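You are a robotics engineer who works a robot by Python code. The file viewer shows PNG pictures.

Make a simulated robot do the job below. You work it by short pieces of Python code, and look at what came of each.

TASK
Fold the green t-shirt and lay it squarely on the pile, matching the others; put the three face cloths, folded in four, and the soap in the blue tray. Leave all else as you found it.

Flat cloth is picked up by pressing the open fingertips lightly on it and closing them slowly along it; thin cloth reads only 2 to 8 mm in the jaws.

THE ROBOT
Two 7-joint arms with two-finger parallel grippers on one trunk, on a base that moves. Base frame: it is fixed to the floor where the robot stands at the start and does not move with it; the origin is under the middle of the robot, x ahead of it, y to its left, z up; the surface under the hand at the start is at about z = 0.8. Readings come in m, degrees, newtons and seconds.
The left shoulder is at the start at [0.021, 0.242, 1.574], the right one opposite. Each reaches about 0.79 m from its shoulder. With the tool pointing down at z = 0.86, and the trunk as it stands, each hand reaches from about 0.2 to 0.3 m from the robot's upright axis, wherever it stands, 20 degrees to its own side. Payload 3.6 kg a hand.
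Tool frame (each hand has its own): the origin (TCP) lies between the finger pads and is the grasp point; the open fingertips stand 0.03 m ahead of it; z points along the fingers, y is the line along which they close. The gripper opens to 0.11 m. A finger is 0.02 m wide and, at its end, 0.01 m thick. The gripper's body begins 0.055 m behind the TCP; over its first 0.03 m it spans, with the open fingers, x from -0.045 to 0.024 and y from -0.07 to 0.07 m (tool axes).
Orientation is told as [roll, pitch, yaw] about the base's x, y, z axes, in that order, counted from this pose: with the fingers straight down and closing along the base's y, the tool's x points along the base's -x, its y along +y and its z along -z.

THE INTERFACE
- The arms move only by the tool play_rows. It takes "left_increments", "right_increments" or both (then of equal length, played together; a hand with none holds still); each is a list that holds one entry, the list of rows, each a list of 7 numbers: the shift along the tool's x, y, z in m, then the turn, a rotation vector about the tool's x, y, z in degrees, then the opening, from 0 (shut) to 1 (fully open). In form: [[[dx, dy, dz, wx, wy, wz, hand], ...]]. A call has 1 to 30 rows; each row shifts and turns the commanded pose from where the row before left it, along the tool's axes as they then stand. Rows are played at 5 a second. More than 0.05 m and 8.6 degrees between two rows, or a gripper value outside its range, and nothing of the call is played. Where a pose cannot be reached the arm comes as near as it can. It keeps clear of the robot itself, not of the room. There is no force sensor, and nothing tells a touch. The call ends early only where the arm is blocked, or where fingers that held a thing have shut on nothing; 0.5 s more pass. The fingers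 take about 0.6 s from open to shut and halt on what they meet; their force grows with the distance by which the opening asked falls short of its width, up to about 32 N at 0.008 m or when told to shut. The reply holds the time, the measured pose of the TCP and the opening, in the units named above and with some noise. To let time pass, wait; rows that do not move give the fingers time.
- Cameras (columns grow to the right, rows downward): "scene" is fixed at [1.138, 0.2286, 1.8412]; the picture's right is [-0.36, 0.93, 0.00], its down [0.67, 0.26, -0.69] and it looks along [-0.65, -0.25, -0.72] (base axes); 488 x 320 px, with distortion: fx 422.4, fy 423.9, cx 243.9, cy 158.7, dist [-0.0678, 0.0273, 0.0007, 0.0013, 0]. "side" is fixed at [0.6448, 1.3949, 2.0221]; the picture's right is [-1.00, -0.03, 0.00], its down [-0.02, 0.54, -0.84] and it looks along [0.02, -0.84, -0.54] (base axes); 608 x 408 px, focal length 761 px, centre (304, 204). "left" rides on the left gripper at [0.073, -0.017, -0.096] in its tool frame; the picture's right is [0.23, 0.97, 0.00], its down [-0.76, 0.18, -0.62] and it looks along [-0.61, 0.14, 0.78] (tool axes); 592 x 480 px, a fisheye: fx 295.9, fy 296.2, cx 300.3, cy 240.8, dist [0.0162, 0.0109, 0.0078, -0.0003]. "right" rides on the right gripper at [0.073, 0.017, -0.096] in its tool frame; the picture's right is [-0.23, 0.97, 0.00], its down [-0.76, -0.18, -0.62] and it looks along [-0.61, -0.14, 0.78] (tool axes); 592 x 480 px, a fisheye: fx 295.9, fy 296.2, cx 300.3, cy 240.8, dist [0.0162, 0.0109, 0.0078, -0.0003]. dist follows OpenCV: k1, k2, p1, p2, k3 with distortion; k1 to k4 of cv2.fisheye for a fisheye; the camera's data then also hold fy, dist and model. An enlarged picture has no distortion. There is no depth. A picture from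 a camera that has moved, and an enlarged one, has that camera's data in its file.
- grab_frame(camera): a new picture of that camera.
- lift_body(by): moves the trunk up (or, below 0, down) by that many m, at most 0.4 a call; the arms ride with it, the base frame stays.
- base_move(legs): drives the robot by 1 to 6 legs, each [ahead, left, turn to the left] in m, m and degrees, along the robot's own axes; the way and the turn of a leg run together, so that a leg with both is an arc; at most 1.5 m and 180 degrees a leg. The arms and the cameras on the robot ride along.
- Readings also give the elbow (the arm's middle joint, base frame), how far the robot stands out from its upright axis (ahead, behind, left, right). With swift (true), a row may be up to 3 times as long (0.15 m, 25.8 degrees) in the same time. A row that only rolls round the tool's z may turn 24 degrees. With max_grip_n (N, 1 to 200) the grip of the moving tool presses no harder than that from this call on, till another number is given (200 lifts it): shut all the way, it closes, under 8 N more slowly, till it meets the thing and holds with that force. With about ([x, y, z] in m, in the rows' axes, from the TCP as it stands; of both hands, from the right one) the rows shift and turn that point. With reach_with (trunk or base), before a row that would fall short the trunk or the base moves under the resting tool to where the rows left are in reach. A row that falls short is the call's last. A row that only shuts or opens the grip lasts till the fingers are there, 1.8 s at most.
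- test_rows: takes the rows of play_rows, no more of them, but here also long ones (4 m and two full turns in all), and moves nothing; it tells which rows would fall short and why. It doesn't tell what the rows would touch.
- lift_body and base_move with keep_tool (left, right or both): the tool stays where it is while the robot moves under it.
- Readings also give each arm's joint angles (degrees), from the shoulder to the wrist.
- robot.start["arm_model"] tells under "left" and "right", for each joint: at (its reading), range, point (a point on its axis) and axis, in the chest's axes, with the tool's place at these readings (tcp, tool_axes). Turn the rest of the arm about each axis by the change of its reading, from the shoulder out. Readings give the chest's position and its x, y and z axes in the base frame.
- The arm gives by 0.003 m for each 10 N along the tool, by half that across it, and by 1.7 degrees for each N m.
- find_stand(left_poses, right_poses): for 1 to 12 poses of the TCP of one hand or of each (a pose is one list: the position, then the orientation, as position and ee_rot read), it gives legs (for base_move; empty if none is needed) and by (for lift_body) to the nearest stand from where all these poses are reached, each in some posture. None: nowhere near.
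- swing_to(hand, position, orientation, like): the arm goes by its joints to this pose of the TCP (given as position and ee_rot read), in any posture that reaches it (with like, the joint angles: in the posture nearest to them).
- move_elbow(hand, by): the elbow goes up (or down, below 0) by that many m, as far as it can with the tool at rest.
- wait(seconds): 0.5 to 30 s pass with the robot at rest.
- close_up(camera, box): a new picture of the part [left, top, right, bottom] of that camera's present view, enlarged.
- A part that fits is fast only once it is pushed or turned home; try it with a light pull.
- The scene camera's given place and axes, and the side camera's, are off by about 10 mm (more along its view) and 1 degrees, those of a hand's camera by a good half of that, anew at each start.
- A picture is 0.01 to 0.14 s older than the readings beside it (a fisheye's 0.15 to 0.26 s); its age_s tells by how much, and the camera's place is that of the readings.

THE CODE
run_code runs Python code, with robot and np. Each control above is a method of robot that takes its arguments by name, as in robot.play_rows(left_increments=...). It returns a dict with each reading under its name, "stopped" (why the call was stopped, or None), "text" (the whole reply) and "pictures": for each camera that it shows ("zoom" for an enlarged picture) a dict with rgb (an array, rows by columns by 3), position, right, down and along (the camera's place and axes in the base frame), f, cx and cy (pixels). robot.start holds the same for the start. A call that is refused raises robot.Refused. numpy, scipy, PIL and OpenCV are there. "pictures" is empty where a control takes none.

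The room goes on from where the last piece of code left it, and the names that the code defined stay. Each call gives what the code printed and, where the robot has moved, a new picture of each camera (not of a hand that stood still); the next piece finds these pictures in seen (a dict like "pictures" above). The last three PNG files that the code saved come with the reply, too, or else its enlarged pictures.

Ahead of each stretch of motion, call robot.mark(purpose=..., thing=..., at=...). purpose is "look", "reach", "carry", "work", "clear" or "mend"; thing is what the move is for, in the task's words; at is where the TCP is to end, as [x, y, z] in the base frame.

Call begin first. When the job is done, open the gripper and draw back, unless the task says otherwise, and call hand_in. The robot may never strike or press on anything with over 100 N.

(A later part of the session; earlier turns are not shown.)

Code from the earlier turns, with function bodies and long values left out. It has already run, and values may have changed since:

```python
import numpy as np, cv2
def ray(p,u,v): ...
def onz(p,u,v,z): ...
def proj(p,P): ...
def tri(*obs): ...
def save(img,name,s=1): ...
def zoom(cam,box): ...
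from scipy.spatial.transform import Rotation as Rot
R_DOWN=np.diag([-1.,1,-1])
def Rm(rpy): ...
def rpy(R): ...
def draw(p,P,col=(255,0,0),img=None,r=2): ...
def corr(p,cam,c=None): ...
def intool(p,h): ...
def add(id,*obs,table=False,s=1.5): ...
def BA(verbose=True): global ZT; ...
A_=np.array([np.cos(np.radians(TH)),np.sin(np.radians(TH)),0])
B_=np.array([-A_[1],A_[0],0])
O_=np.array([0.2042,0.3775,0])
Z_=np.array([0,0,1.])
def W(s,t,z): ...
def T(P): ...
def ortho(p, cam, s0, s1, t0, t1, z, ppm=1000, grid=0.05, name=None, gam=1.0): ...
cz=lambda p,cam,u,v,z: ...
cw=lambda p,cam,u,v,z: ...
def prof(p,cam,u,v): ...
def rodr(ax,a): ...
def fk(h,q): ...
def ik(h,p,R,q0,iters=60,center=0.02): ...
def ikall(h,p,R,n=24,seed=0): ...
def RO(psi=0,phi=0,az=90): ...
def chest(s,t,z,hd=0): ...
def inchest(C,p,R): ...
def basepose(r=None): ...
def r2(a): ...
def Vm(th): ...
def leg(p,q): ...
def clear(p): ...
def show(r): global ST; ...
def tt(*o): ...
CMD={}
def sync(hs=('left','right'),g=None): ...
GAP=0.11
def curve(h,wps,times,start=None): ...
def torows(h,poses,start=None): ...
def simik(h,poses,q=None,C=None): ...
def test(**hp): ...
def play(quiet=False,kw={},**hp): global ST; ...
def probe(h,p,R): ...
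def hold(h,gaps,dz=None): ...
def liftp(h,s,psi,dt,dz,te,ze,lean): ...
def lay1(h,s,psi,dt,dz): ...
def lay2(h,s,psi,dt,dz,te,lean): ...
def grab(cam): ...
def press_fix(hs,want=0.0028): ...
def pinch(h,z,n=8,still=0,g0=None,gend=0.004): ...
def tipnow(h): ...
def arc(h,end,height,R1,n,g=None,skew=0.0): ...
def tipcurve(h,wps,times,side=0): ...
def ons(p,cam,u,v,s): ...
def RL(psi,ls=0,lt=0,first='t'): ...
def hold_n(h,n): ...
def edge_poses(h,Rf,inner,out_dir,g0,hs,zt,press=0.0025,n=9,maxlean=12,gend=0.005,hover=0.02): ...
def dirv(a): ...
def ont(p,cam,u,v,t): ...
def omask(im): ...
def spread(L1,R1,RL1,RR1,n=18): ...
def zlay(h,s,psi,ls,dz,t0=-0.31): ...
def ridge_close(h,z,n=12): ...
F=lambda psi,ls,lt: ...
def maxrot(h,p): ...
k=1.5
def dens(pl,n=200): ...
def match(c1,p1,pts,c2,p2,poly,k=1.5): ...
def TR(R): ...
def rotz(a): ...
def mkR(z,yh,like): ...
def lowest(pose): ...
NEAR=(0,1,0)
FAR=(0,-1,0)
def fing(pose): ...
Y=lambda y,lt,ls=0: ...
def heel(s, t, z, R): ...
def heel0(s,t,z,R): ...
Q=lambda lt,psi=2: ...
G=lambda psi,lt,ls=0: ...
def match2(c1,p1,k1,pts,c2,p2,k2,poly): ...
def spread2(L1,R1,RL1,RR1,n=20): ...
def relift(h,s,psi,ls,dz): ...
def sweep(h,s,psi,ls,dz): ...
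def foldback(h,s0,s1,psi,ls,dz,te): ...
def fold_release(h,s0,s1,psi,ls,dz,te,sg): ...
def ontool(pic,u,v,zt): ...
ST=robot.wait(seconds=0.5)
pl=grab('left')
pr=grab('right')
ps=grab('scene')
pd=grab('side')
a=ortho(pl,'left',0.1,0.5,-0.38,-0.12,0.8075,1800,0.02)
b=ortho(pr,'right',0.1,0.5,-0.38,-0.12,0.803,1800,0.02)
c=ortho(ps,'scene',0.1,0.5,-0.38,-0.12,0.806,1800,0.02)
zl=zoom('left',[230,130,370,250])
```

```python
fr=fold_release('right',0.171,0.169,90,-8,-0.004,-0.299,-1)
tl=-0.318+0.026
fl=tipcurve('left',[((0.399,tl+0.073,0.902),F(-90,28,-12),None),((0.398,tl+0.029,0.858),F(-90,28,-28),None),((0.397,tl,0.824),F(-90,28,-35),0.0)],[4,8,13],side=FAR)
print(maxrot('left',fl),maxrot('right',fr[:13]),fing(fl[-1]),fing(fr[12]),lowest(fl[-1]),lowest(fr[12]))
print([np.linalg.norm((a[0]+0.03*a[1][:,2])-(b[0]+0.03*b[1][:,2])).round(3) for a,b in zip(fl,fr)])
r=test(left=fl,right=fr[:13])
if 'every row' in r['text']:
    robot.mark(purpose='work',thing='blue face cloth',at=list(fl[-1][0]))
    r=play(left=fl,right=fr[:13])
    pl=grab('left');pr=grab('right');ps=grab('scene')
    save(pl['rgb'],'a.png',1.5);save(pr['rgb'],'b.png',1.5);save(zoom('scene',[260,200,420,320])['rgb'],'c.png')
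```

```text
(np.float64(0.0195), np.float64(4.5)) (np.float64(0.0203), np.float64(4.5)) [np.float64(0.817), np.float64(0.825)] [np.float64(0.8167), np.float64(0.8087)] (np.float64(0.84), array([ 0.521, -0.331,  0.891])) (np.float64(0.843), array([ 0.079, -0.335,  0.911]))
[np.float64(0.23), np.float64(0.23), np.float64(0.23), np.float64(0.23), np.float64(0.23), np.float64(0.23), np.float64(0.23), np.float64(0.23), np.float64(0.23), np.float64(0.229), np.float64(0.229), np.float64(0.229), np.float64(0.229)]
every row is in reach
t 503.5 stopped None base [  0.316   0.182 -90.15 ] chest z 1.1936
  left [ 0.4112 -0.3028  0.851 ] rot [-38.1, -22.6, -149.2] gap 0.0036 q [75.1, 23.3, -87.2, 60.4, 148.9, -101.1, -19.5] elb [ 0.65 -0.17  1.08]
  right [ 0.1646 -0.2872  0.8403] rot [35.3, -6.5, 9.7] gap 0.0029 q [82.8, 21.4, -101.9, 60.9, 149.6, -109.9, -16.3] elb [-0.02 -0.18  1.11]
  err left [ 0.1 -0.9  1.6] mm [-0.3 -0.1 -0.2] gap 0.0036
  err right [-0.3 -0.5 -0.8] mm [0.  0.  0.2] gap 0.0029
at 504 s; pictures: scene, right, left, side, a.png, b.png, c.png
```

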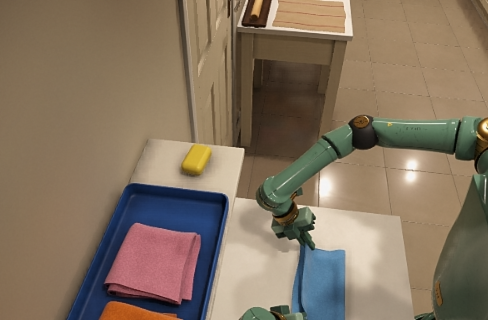

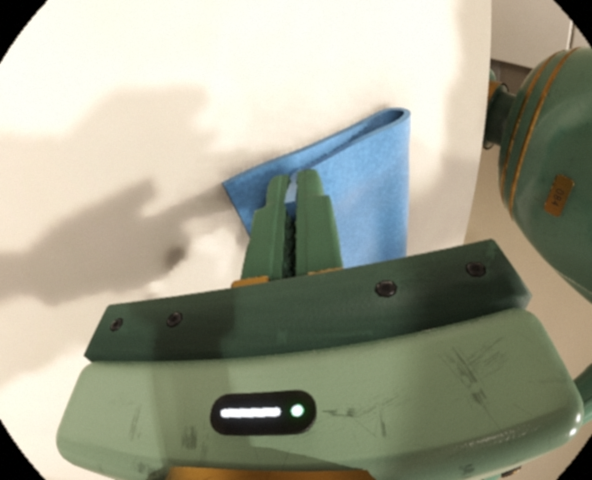

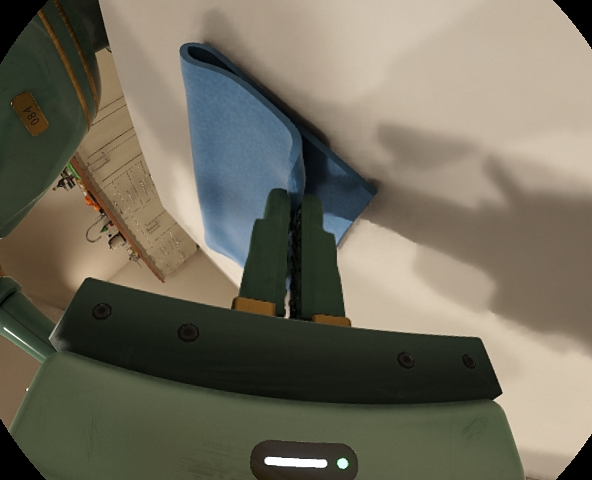

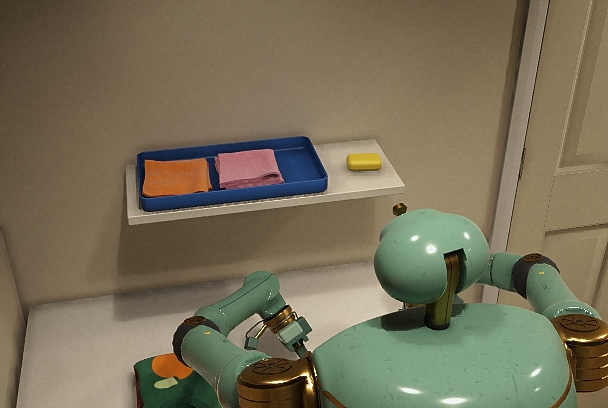

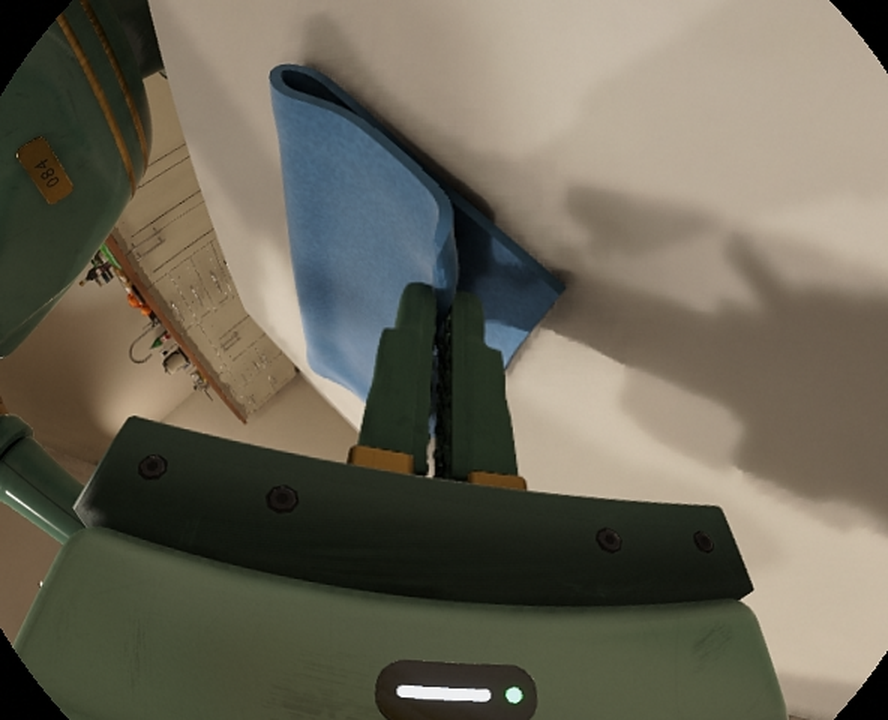

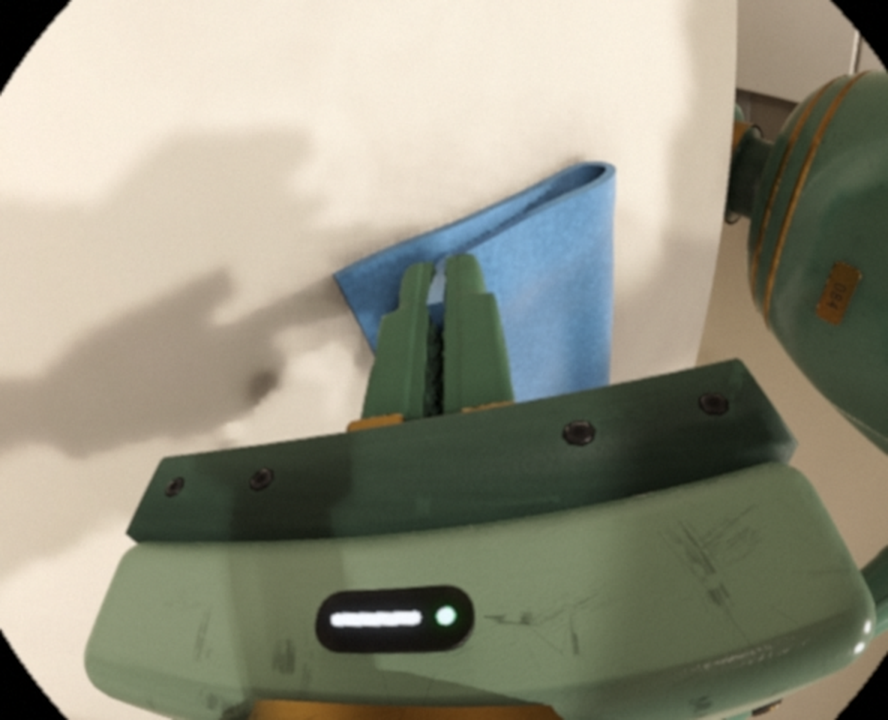

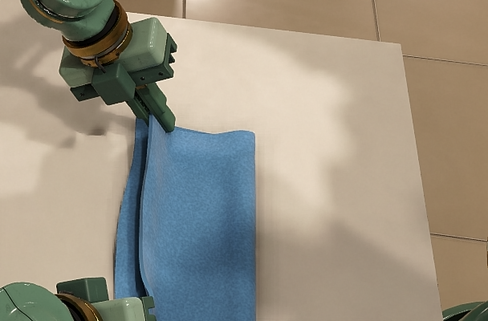

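```python
zl=zoom('left',[230,100,400,270]);save(zl['rgb'],'a.png',1.5)
zs=zoom('scene',[270,260,350,320]);save(zs['rgb'],'b.png',1.5)
print(cz(pl,'left',566/k,286/k,0.8075), cz(pl,'left',283/k,66/k,0.812), cz(pr,'right',334/k,275/k,0.803),cz(pr,'right',614/k,166/k,0.808))
a=ortho(pl,'left',0.3,0.5,-0.36,-0.16,0.812,3000,0.02,gam=0.7);save(a,'c.png')
```

```text
[ 0.4231 -0.3153  0.8075] [ 0.4342 -0.1836  0.812 ] [ 0.1496 -0.3004  0.803 ] [ 0.1687 -0.1644  0.808 ]
at 504 s; pictures: a.png, b.png, c.png
```

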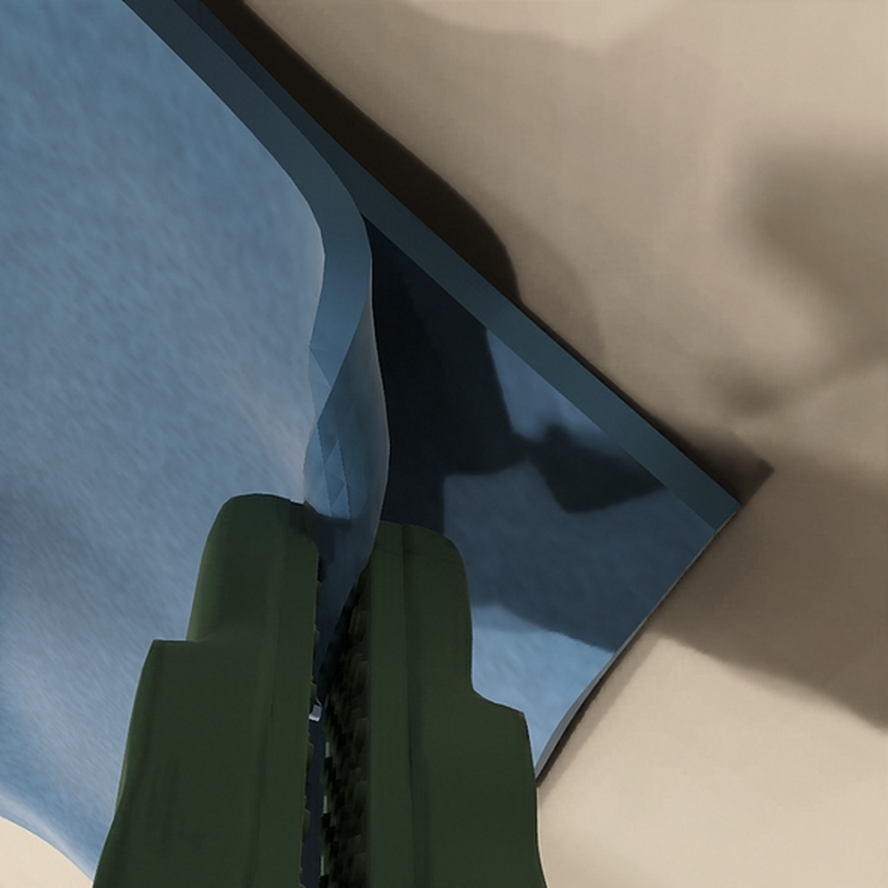

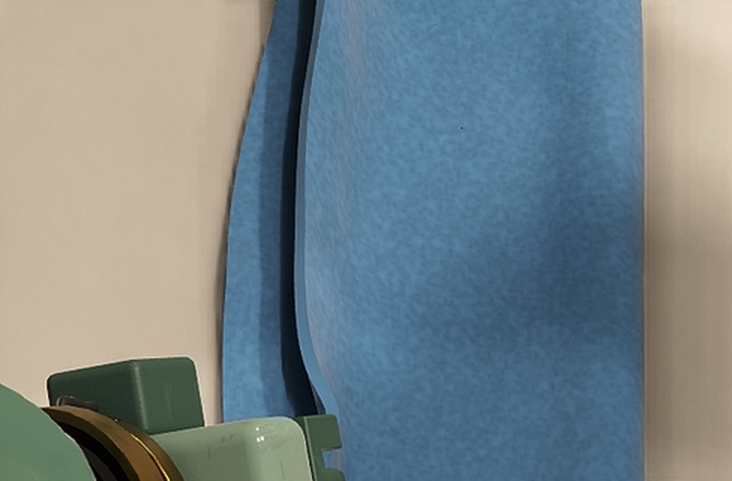

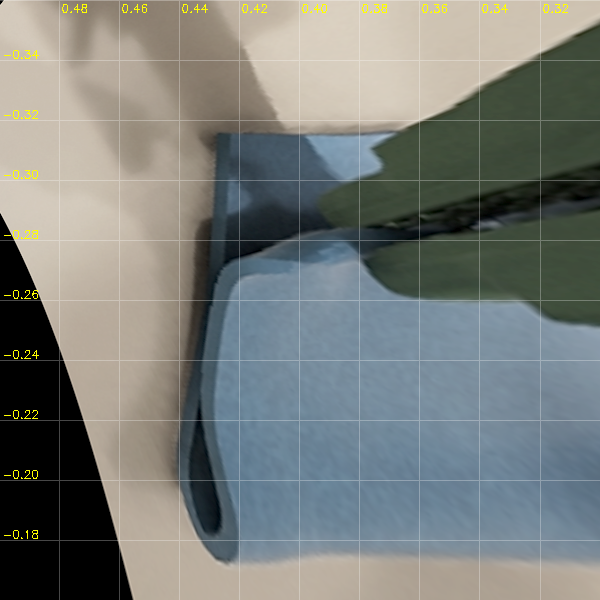

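```python
s_,t_=0.397,-0.289
rl=tipcurve('left',[((s_+.002,t_+.009,0.831),F(-90,28,-26),0.02),((s_+.02,t_-.004,0.8225),F(-90,28,-13),None),((s_+.044,t_-.02,0.823),F(-90,28,-5),None),((s_+.045,t_-.018,0.87),F(-98,20,0),0.03),((s_+.03,t_,0.905),F(-115,14,0),0.04)],[4,7,10,13,17],side=NEAR)
te=-0.299;s1=0.169;dz=-0.004
rr=tipcurve('right',[((s1,te+0.024,0.816+dz),None,0.016),((s1-0.009,te-0.01,0.826+dz),F(90,-10,-33),None),((s1-0.022,te-0.02,0.875+dz),F(90,-18,-18),0.03),((0.115,-0.33,0.945),F(90,-45,0),0.05)],[3,7,11,17],side=FAR)
print(maxrot('left',rl),maxrot('right',rr));print([min(fing(p)) for p in rl]);print([lowest(p)[0] for p in rl]);print([min(fing(p)) for p in rr])
r=test(left=rl,right=rr)
if 'every row' in r['text']:
    robot.mark(purpose='clear',thing='blue face cloth',at=list(rl[-1][0]))
    r=play(left=rl,right=rr)
    pl=grab('left');pr=grab('right');ps=grab('scene')
    save(pl['rgb'],'a.png',1.5);save(pr['rgb'],'b.png',1.5);save(zoom('scene',[260,200,420,320])['rgb'],'c.png')
```

```text
(np.float64(0.0215), np.float64(4.54)) (np.float64(0.0173), np.float64(5.39))
[np.float64(0.8167), np.float64(0.8146), np.float64(0.8129), np.float64(0.8114), np.float64(0.8114), np.float64(0.8097), np.float64(0.8101), np.float64(0.8117), np.float64(0.8134), np.float64(0.8153), np.float64(0.827), np.float64(0.849), np.float64(0.8664), np.float64(0.8784), np.float64(0.89), np.float64(0.8987), np.float64(0.9023)]
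[np.float64(0.843), np.float64(0.846), np.float64(0.848), np.float64(0.851), np.float64(0.857), np.float64(0.86), np.float64(0.866), np.float64(0.87), np.float64(0.875), np.float64(0.879), np.float64(0.896), np.float64(0.922), np.float64(0.939), np.float64(0.952), np.float64(0.964), np.float64(0.973), np.float64(0.978)]
[np.float64(0.8087), np.float64(0.8083), np.float64(0.808), np.float64(0.8087), np.float64(0.8108), np.float64(0.814), np.float64(0.8178), np.float64(0.8254), np.float64(0.8381), np.float64(0.8528), np.float64(0.8665), np.float64(0.88), np.float64(0.8956), np.float64(0.9112), np.float64(0.9249), np.float64(0.9345), np.float64(0.9379)]
every row is in reach
t 507.6 stopped None base [  0.316   0.182 -90.15 ] chest z 1.1932
  left [ 0.4245 -0.3119  0.9383] rot [6.3, -12.5, 168.3] gap 0.0398 q [87.9, 36.1, -88.5, 99.3, 113.1, -88.4, -26.5] elb [ 0.71 -0.16  1.14]
  right [ 0.0943 -0.3018  0.9658] rot [0.3, -44.6, 14.1] gap 0.0499 q [77.1, 60.7, -78.2, 98.1, 139.4, -72.5, -45.8] elb [-0.19 -0.05  1.13]
  err left [ 0.5 -0.3  1.6] mm [-0.3 -0.  -0.1] gap 0.0398
  err right [ 0.5 -1.8 -0.4] mm [0.2 0.4 0.2] gap 0.0499
at 508 s; pictures: scene, right, left, side, a.png, b.png, c.png
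```

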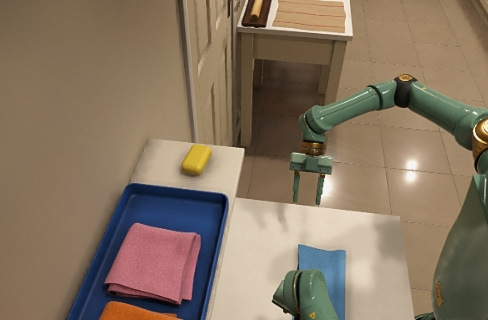

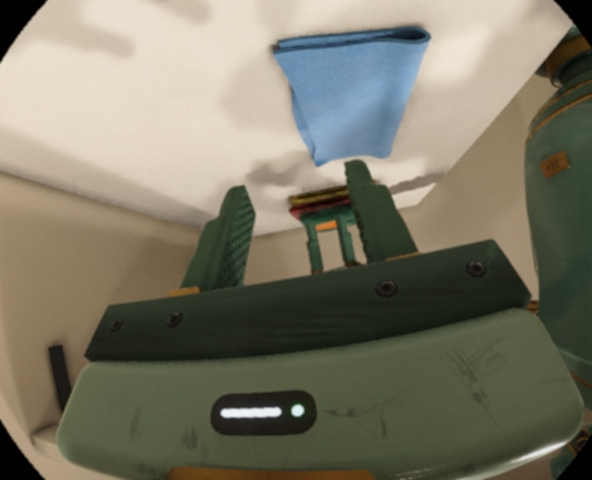

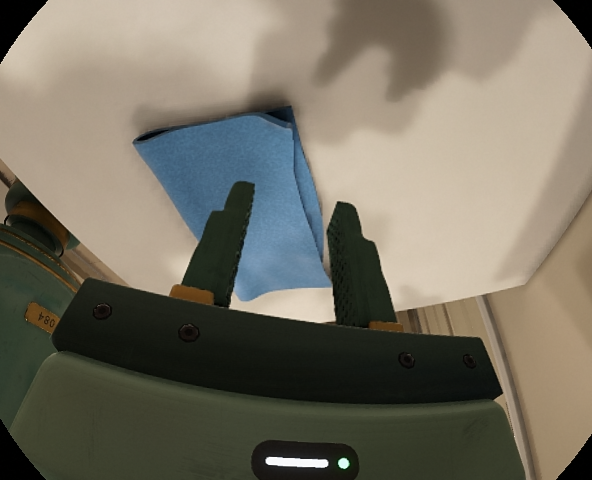

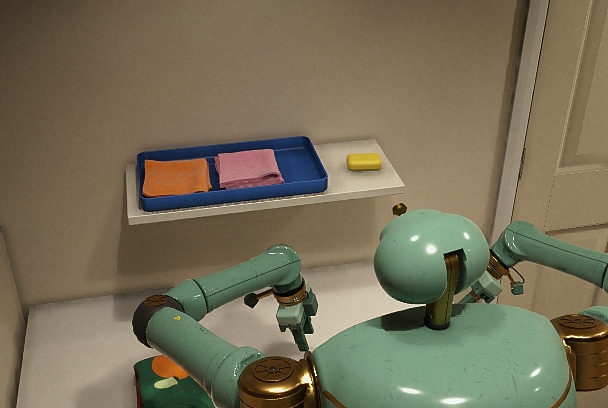

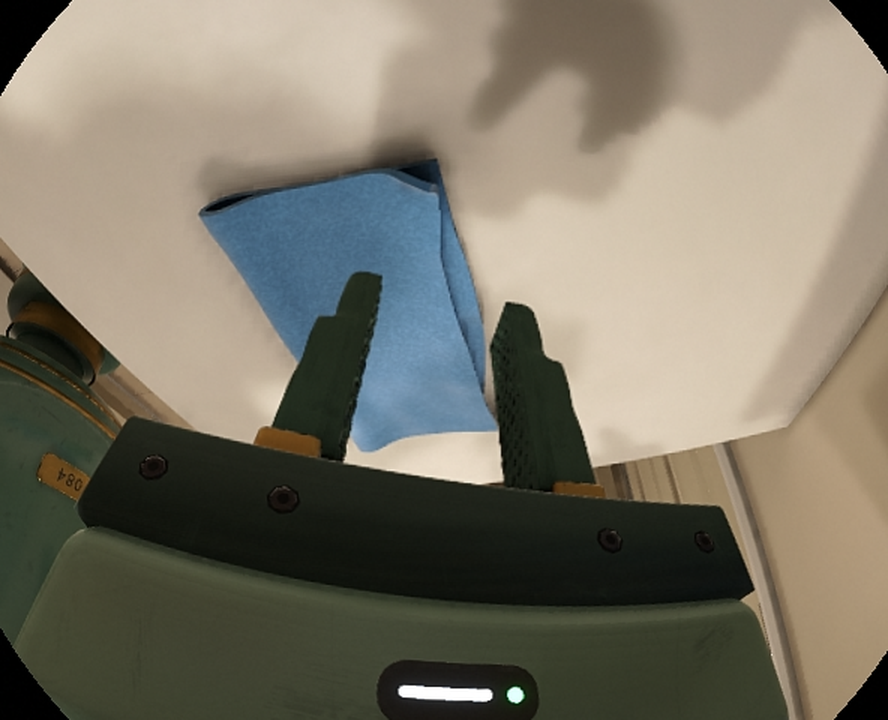

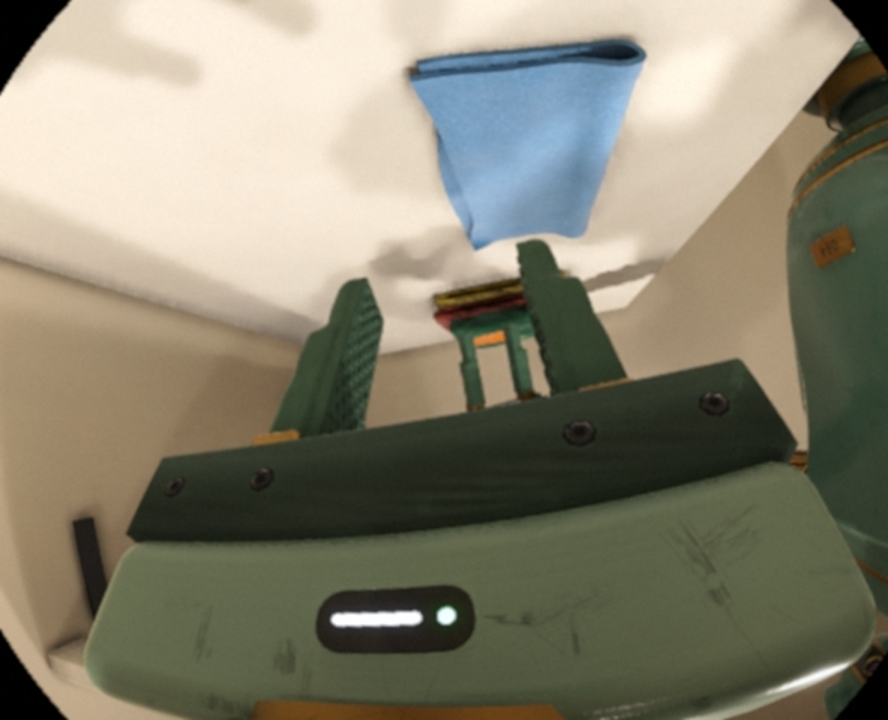

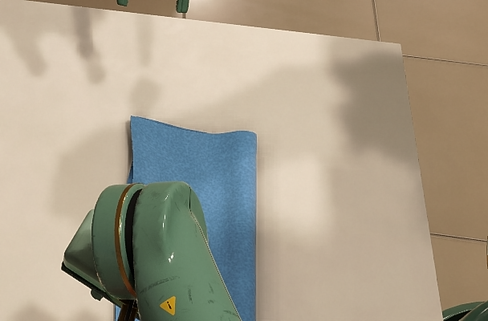

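```python
a=ortho(pl,'left',0.1,0.5,-0.36,-0.14,0.8115,2000,0.02,gam=0.8);b=ortho(pr,'right',0.1,0.5,-0.36,-0.14,0.807,2000,0.02);c=ortho(ps,'scene',0.1,0.5,-0.36,-0.14,0.81,2000,0.02)
save(np.vstack([a,b]),'a.png');save(c,'b.png')
zl=zoom('left',[220,70,330,170]);save(zl['rgb'],'c.png')
```

```text
at 508 s; pictures: a.png, b.png, c.png
```

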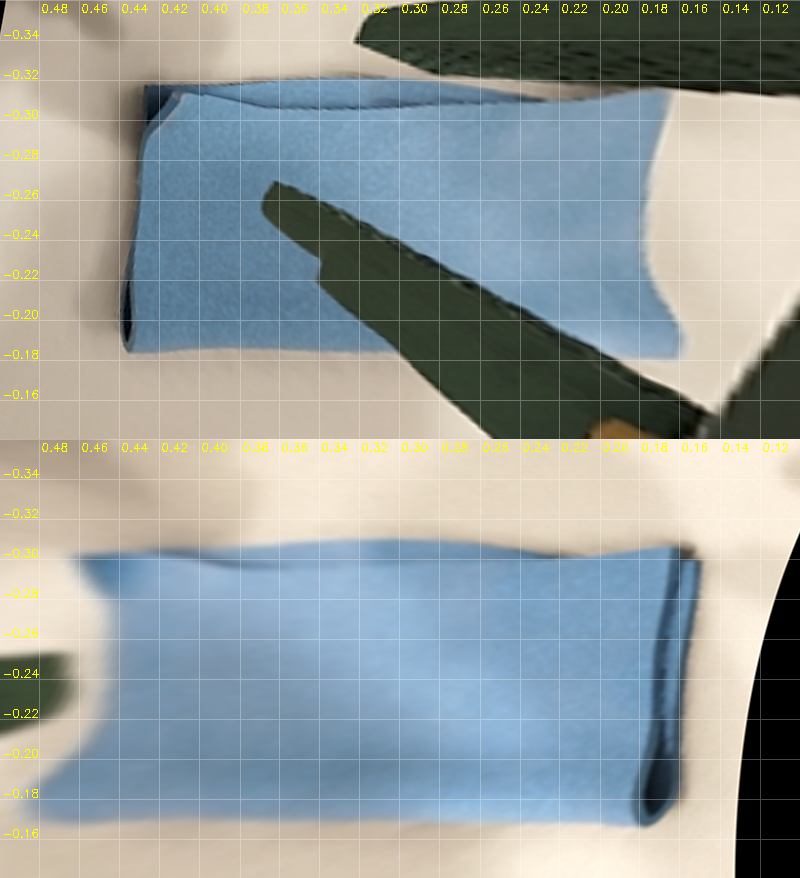

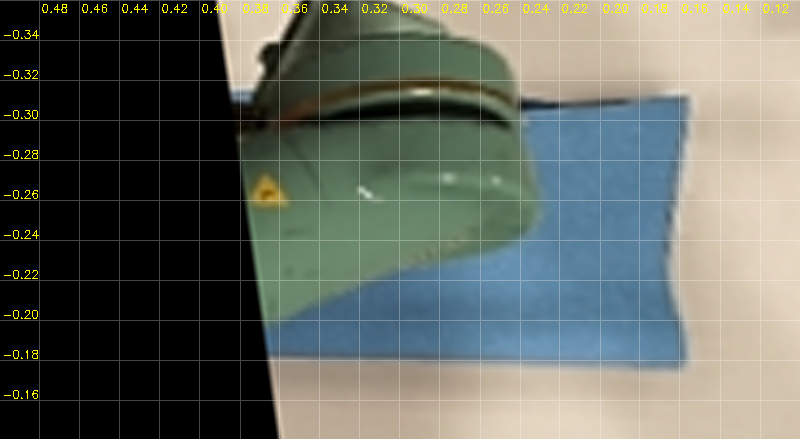

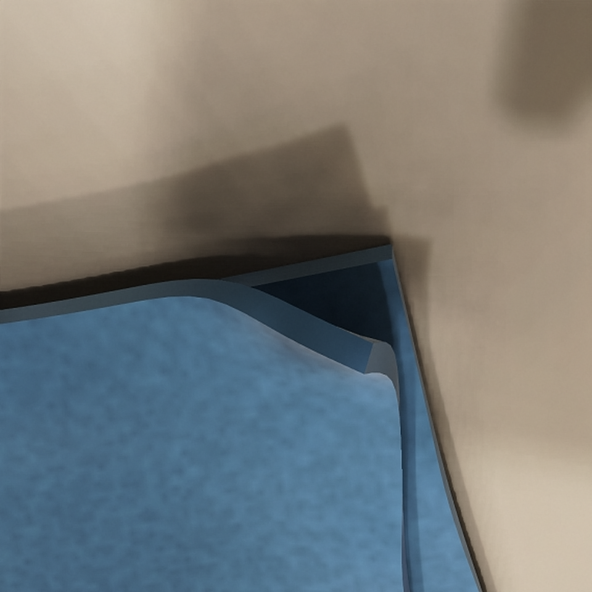

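```python
cs,ct=0.313,-0.248
ap=curve('left',[((0.345,-0.268,0.925),RL(-160,4,0),0.068),((cs,ct,0.872),RO(-181.5),0.074),((cs,ct,0.8375),None,None)],[7,12,17])
print(maxrot('left',ap),[min(fing(p)) for p in ap])
r=test(left=ap)
if 'every row' in r['text']:
    robot.mark(purpose='reach',thing='blue face cloth',at=list(ap[-1][0]))
    r=play(left=ap)
    pl=grab('left');pr=grab('right')
    save(pl['rgb'],'a.png',1.5)
    a=ortho(pl,'left',0.1,0.5,-0.36,-0.14,0.8115,2000,0.02,gam=0.8);b=ortho(pr,'right',0.1,0.5,-0.36,-0.14,0.807,2000,0.02)
    save(np.vstack([a,b]),'b.png')
```

```text
(np.float64(0.0174), np.float64(6.58)) [np.float64(0.9018), np.float64(0.9009), np.float64(0.8996), np.float64(0.898), np.float64(0.8961), np.float64(0.8941), np.float64(0.892), np.float64(0.8864), np.float64(0.8763), np.float64(0.8639), np.float64(0.8517), np.float64(0.842), np.float64(0.8331), np.float64(0.8238), np.float64(0.8156), np.float64(0.8098), np.float64(0.8075)]
every row is in reach
t 511.4 stopped None base [  0.316   0.182 -90.15 ] chest z 1.1934
  left [ 0.3132 -0.2484  0.84  ] rot [0.0, 0.3, 102.7] gap 0.0744 q [77.9, 12.0, -94.9, 91.8, 99.4, -98.4, -68.9] elb [ 0.59 -0.18  1.08]
  right [ 0.0939 -0.3012  0.9664] rot [0.2, -44.7, 14.1] gap 0.0499 q [77.1, 60.8, -78.1, 98.1, 139.4, -72.5, -45.8] elb [-0.19 -0.05  1.13]
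  err left [ 0.2 -0.4  2.5] mm [-0.3  0.   0. ] gap 0.0744
at 511 s; pictures: scene, left, side, a.png, b.png
```

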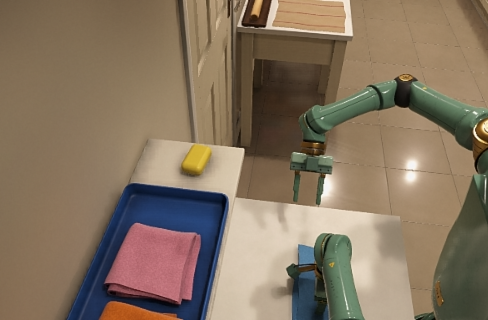

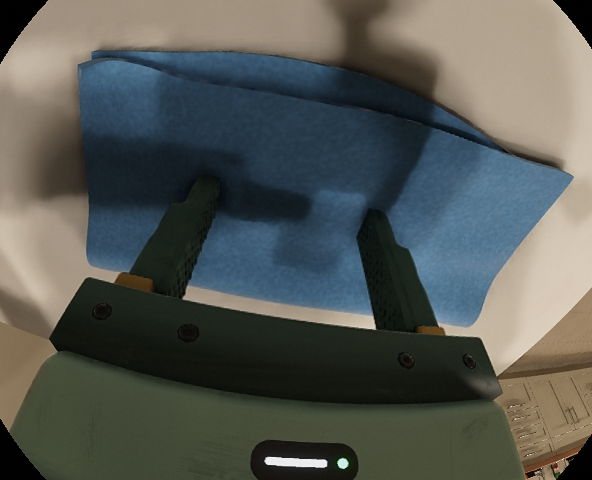

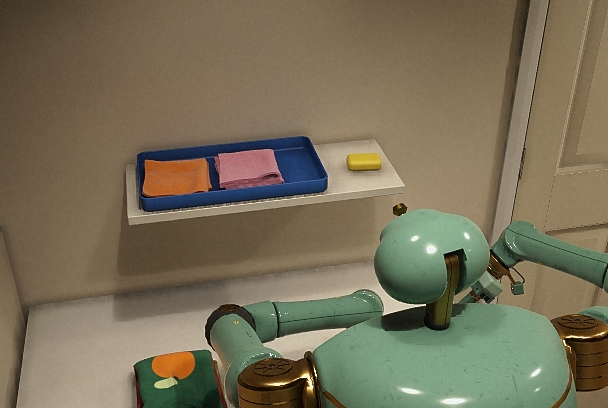

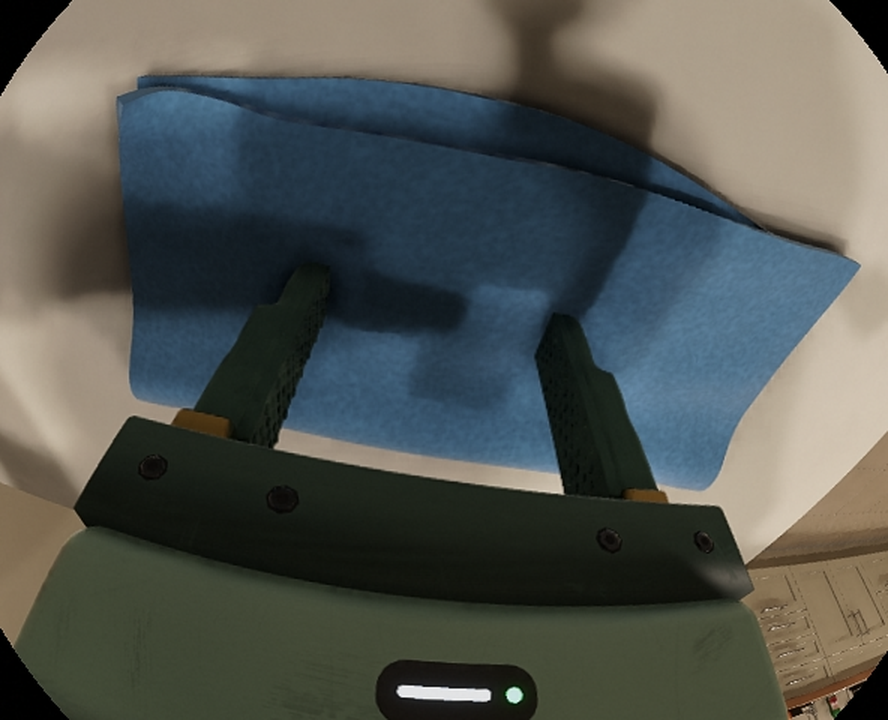

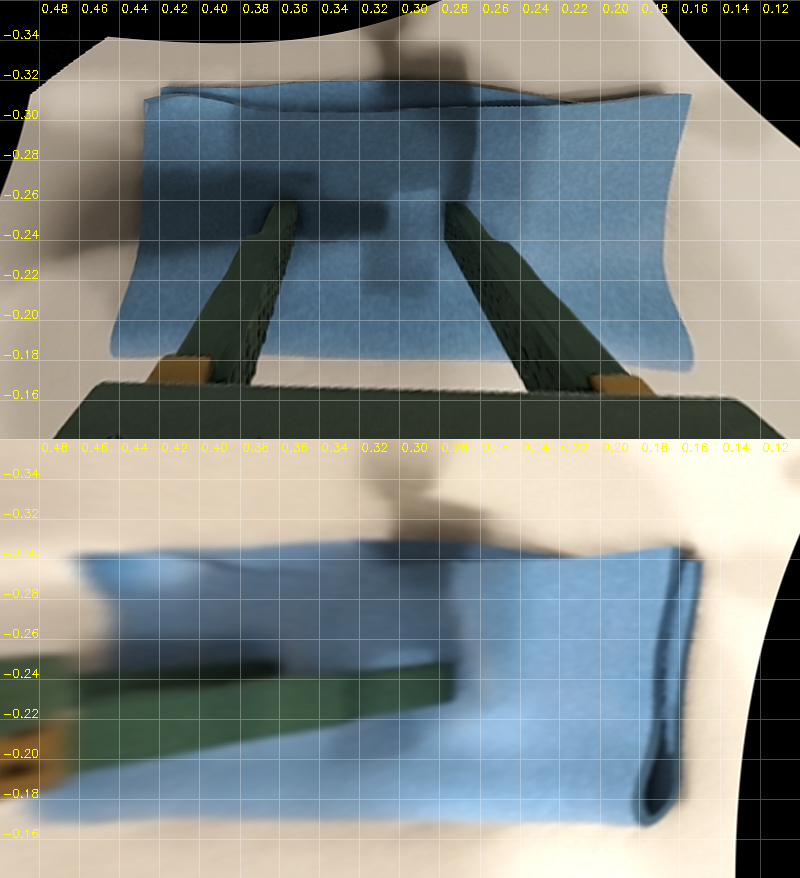

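```python
c=ridge_close('left',0.8372)
robot.mark(purpose='work',thing='blue face cloth',at=list(c[-1][0]))
r=play(left=c)
pl=grab('left');pr=grab('right');ps=grab('scene')
save(pl['rgb'],'a.png',1.5);save(zoom('right',[250,0,450,200])['rgb'],'b.png')
save(ortho(ps,'scene',0.14,0.76,-0.72,-0.44,1.195,1500,0.02),'c.png')
```

```text
t 516.3 stopped None base [  0.316   0.182 -90.15 ] chest z 1.1934
  left [ 0.3129 -0.2483  0.8412] rot [0.3, 0.3, 102.2] gap 0.0103 q [77.9, 12.2, -94.6, 92.0, 99.5, -98.2, -69.5] elb [ 0.59 -0.18  1.08]
  right [ 0.0937 -0.3013  0.966 ] rot [0.2, -44.7, 14.1] gap 0.0499 q [77.1, 60.7, -78.1, 98.1, 139.4, -72.5, -45.9] elb [-0.19 -0.05  1.13]
  err left [-0.1 -0.7  4. ] mm [-0.3  0.3 -0.5] gap 0.0103
at 516 s; pictures: scene, left, side, a.png, b.png, c.png
```

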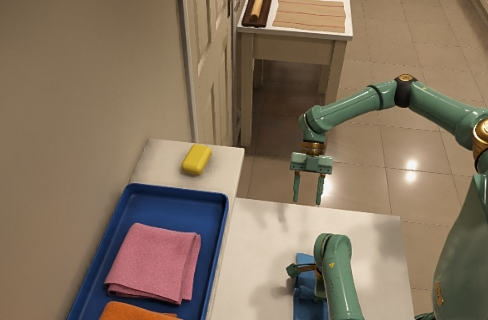

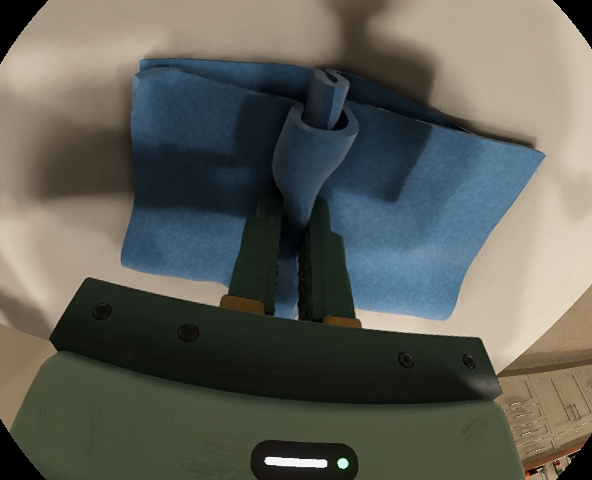

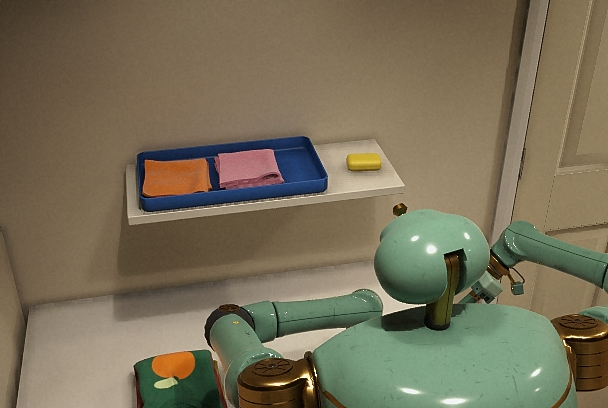

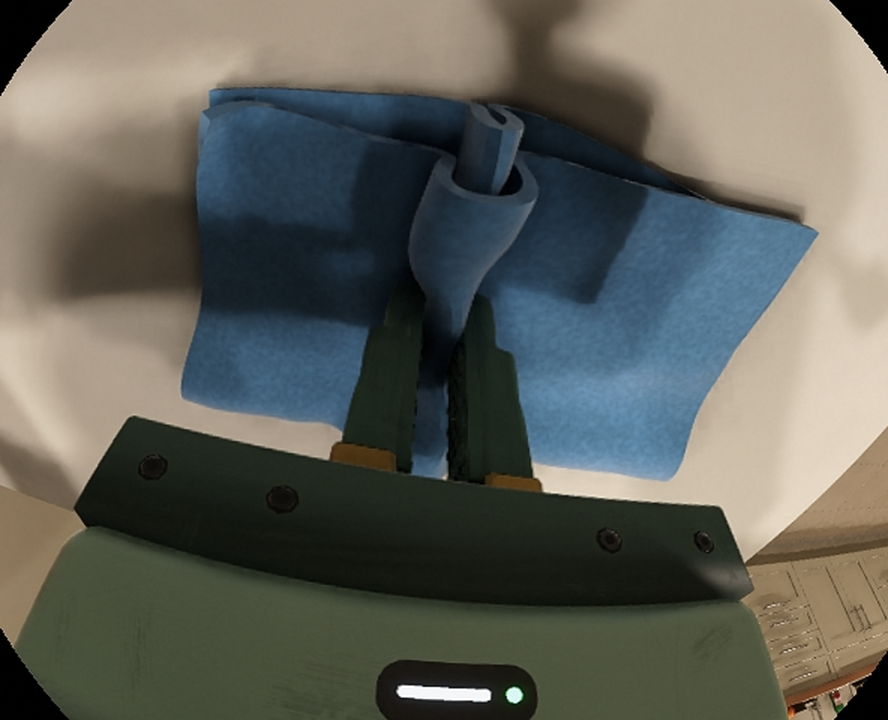

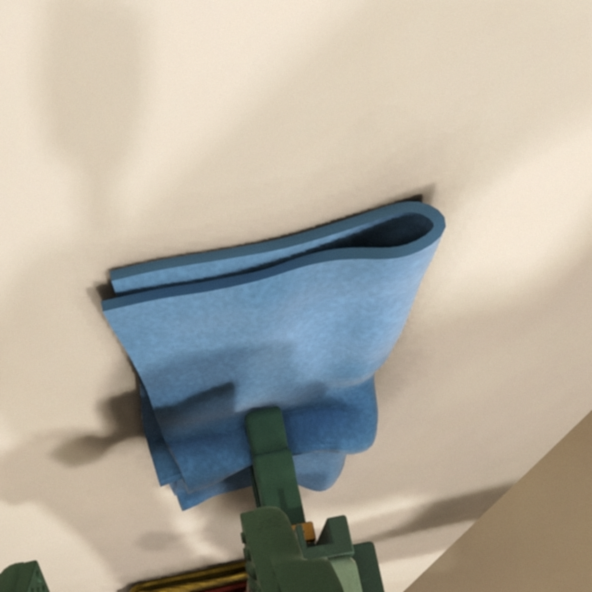

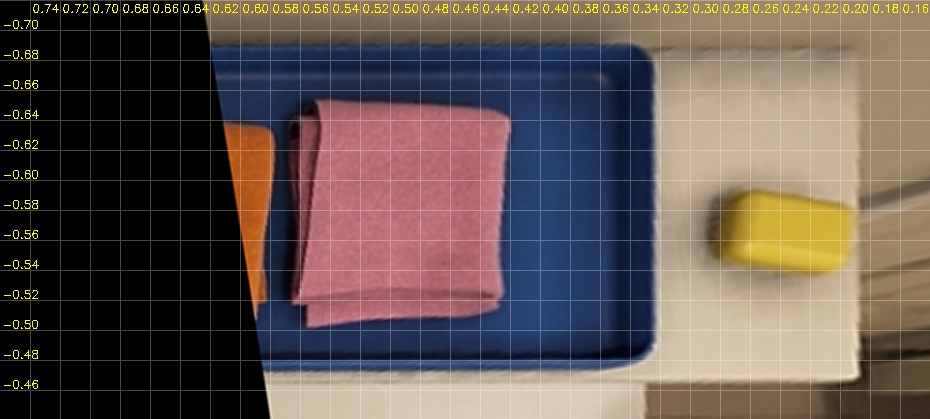

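```python
zs=zoom('scene',[150,125,250,215]);zd=zoom('side',[290,125,400,205]);zo=zoom('side',[125,130,335,225])
save(np.hstack([cv2.resize(zs['rgb'],None,fx=1.5,fy=1.5,interpolation=cv2.INTER_CUBIC)[:440],cv2.resize(zd['rgb'],None,fx=1.0,fy=1.0)[:440]]) if False else zs['rgb'],'a.png',2);save(zd['rgb'],'b.png',1.5)
save(ortho(zo,'side',0.3,0.78,-0.72,-0.44,1.195,2000,0.02),'c.png')
print(ST['text'])
```

```text
t: 516.3
left_position: [0.5683, 0.2132, 0.8412]
left_ee_rot: [0.3, 0.3, 102.2]
left_finger_gap: 0.0103
left_joint angles: [77.9, 12.2, -94.6, 92.0, 99.5, -98.2, -69.5]
left_elbow: [0.823, 0.3451, 1.0809]
right_position: [0.3687, 0.1082, 0.966]
right_ee_rot: [0.2, -44.7, 14.1]
right_finger_gap: 0.0499
right_joint angles: [77.1, 60.7, -78.1, 98.1, 139.4, -72.5, -45.9]
right_elbow: [0.037, 0.2788, 1.1329]
left joints allow a turn about the tool's z of: [100.0, -260.0]
trunk travel left (down, up): [-0.307, 0.456]
robot x, y, heading: [0.466, 0.6311, -76.0]
stands out: [0.55, 0.32, 0.34, 0.57]
chest position: [0.4776, 0.5804, 1.1934]
chest axes: [[0.2357, -0.9614, -0.1418], [0.9713, 0.2381, 0.0002], [0.0335, -0.1377, 0.9899]]
at 516 s; pictures: a.png, b.png, c.png
```

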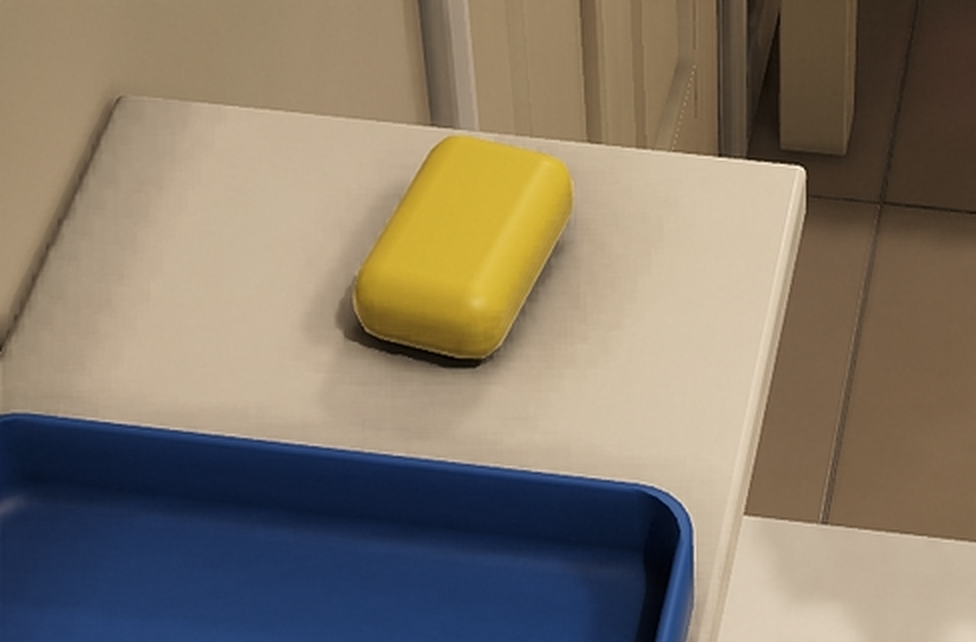

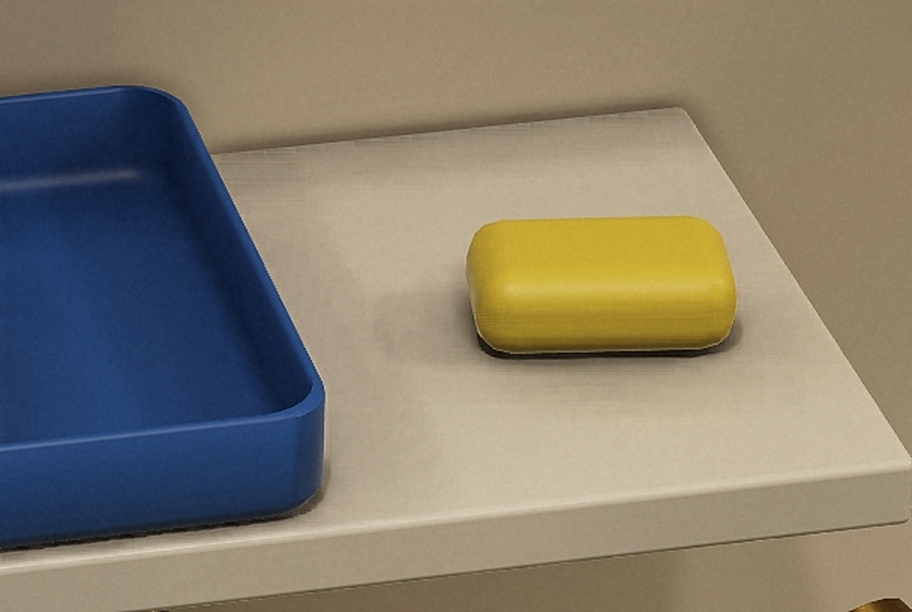

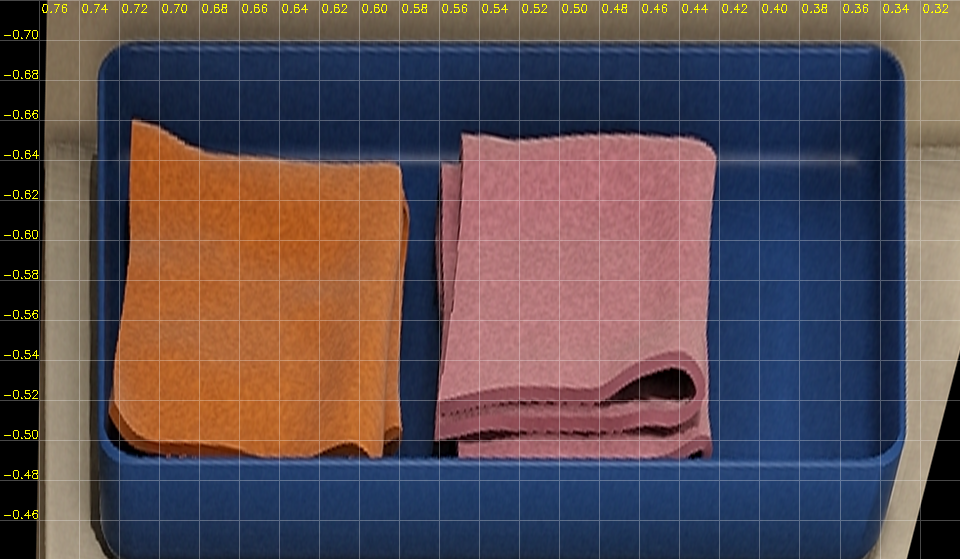

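```python
from scipy.optimize import least_squares
def sil(p):
    h=cv2.cvtColor(p['rgb'],cv2.COLOR_RGB2HSV)
    m=((h[...,0]>18)&(h[...,0]<35)&(h[...,1]>150)&(h[...,2]>60)).astype(np.uint8)
    m=cv2.morphologyEx(m,cv2.MORPH_OPEN,np.ones((3,3)))
    cs_,_=cv2.findContours(m,cv2.RETR_EXTERNAL,cv2.CHAIN_APPROX_NONE);c=max(cs_,key=cv2.contourArea)
    return cv2.convexHull(c)[:,0,:].astype(float)
U=np.array([[np.cos(a)*np.cos(b),np.sin(a)*np.cos(b),np.sin(b)] for a in np.radians(np.arange(0,360,10)+5) for b in np.radians(np.arange(-85,90,10))])
D2=np.array([[np.cos(a),np.sin(a)] for a in np.radians(np.arange(0,360,6))])
def soap_pts(x):
    s,t,z,yaw,L,Wd,H,r=x
    P=np.sign(U)*(np.array([L,Wd,H])/2-r)+U*r
    P=P@Rot.from_euler('z',yaw,degrees=True).as_matrix().T+[s,t,z]
    return O_+P[:,:1]*A_+P[:,1:2]*B_+P[:,2:]*Z_
def soapfit(obs,x0):
    sup=[(corr(p,c),(sil(p)@D2.T).max(0)+0.5) for c,p in obs]
    def res(x):
        P=soap_pts(x);return np.concatenate([(proj(q,P)@D2.T).max(0)-m for q,m in sup])
    o=least_squares(res,x0,x_scale=[.01,.01,.01,5,.01,.01,.01,.01],diff_step=1e-4);return o.x.round(4),np.abs(o.fun).mean().round(2)
print(soapfit([('scene',zs),('side',zd)],[0.245,-0.562,1.18,-9,0.075,0.047,0.028,0.009]))
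# tray end and shelf corner
print('shelf front corner',tt(('scene',zs,804/2,168/2),('side',zd,908/1.5,462/1.5)),'back',tt(('scene',zs,121/2,98/2),('side',zd,681/1.5,108/1.5)))
print('rim end',[cz(zs,'scene',u/2,v/2,1.203) for u,v in ((100,421),(400,455),(620,480))],[cz(zd,'side',u/1.5,v/1.5,1.203) for u,v in ((212,155),(260,260),(310,362))])
print('inner rim',[cz(zd,'side',u/1.5,v/1.5,1.203) for u,v in ((250,260),(300,362))],'front',[cz(zd,'side',u/1.5,v/1.5,1.203) for u,v in ((50,440),(250,420))])
```

```text
(array([ 0.2252, -0.5674,  1.1809, -9.6658,  0.0765,  0.0467,  0.0266,
        0.0098]), np.float64(0.59))
shelf front corner (array([ 0.1604, -0.4708,  1.1667]), [0.0004, 0.0004]) back (array([ 0.1591, -0.7004,  1.1645]), [0.0001, 0.0001])
rim end [array([ 0.331 , -0.6467,  1.203 ]), array([ 0.3305, -0.5603,  1.203 ]), array([ 0.3302, -0.498 ,  1.203 ])] [array([ 0.33  , -0.6307,  1.203 ]), array([ 0.3309, -0.5638,  1.203 ]), array([ 0.3309, -0.5025,  1.203 ])]
inner rim [array([ 0.3338, -0.5644,  1.203 ]), array([ 0.3337, -0.5031,  1.203 ])] front [array([ 0.4118, -0.4759,  1.203 ]), array([ 0.355 , -0.4746,  1.203 ])]
at 516 s; pictures: none, as the robot has not moved
```

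```python
def rpy(R):
    return Rot.from_matrix(R@R_DOWN.T).as_euler('xyz',degrees=True)
print(rpy(CMD['right'][1]),ST['right_ee_rot'])
def RS(az,lean,tilt=0):
    # wrist toward azimuth az (camera on the upper side), closing line level
    return rotz(az-180)@RL(90,-lean,tilt,first='s')
C0=(np.array(ST['chest position']),np.array(ST['chest axes']).T)
print(TR(RS(170,40)).round(2)); print(TR(RL(-90,-40,0,first='s')).round(2))
for nm,RR in (('cam low',RS),('cam up',lambda az,l,t=0:rotz(az-180)@RL(-90,-l,t,first='s'))):
  for az,l in ((170,35),(150,45),(140,45),(135,40)):
    R=RR(az,l);p=W(0.225,-0.56,1.192)
    q,e,a,P=ik('right',*inchest(C0,p,R),np.array(ST['right_joint angles']),iters=200,center=0.004)
    print(nm,az,l,q.round(0),round(e,4),round(a,1),lowest((p,R,0.5)))
for l in (30,40):
    pk=list(W(0.225,-0.56,1.192))+list(rpy(rotz(-10)@RL(-90,-l,0,first='s')));pc=list(W(0.382,-0.56,1.2))+list(rpy(rotz(-90)@RL(-90,-l,0,first='s')))
    print(robot.find_stand(right_poses=[pk,pc])['text'])
```

```text
[ -0.   -45.    14.15] [0.2, -44.7, 14.1]
[[-0.75  0.17  0.63]
 [ 0.13  0.98 -0.11]
 [-0.64 -0.   -0.77]]
[[ 0.77  0.    0.64]
 [ 0.   -1.    0.  ]
 [ 0.64  0.   -0.77]]
cam low 170 35 [ 110.   -4.  -71.    2.  143. -112.  -33.] 0.072 0.6 (np.float64(1.223), array([ 0.112, -0.54 ,  1.229]))
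cam low 150 45 [109.  -3. -30.   3.  93. -91. -28.] 0.0173 1.4 (np.float64(1.214), array([ 0.122, -0.5  ,  1.208]))
cam low 140 45 [108.  -1. -48.  11. 104. -85. -16.] 0.0004 0.1 (np.float64(1.214), array([ 0.133, -0.483,  1.208]))
cam low 135 40 [107.  -2. -43.  16.  93. -89.  -5.] 0.0041 0.4 (np.float64(1.219), array([ 0.142, -0.477,  1.219]))
cam up 170 35 [ 110.   -1.    0.    2.   67. -105. -172.] 0.0585 48.5 (np.float64(1.211), array([ 0.23 , -0.561,  1.313]))
cam up 150 45 [ 104.   -1.  -20.   14.   85.  -94. -172.] 0.0127 30.5 (np.float64(1.199), array([ 0.211, -0.552,  1.312]))
cam up 140 45 [ 104.   -0.  -33.   18.   90.  -89. -172.] 0.0012 19.9 (np.float64(1.199), array([ 0.213, -0.55 ,  1.312]))
cam up 135 40 [ 105.   -1.  -36.   19.   87.  -91. -172.] 0.0046 11.3 (np.float64(1.205), array([ 0.221, -0.556,  1.312]))
legs: [[0.075, 0.0, 0.0], [0.0, 0.0, 30.0]]
by: 0.0
legs: [[0.075, 0.0, 0.0], [0.0, 0.0, 30.0]]
by: 0.0
at 516 s; pictures: scene, side
```

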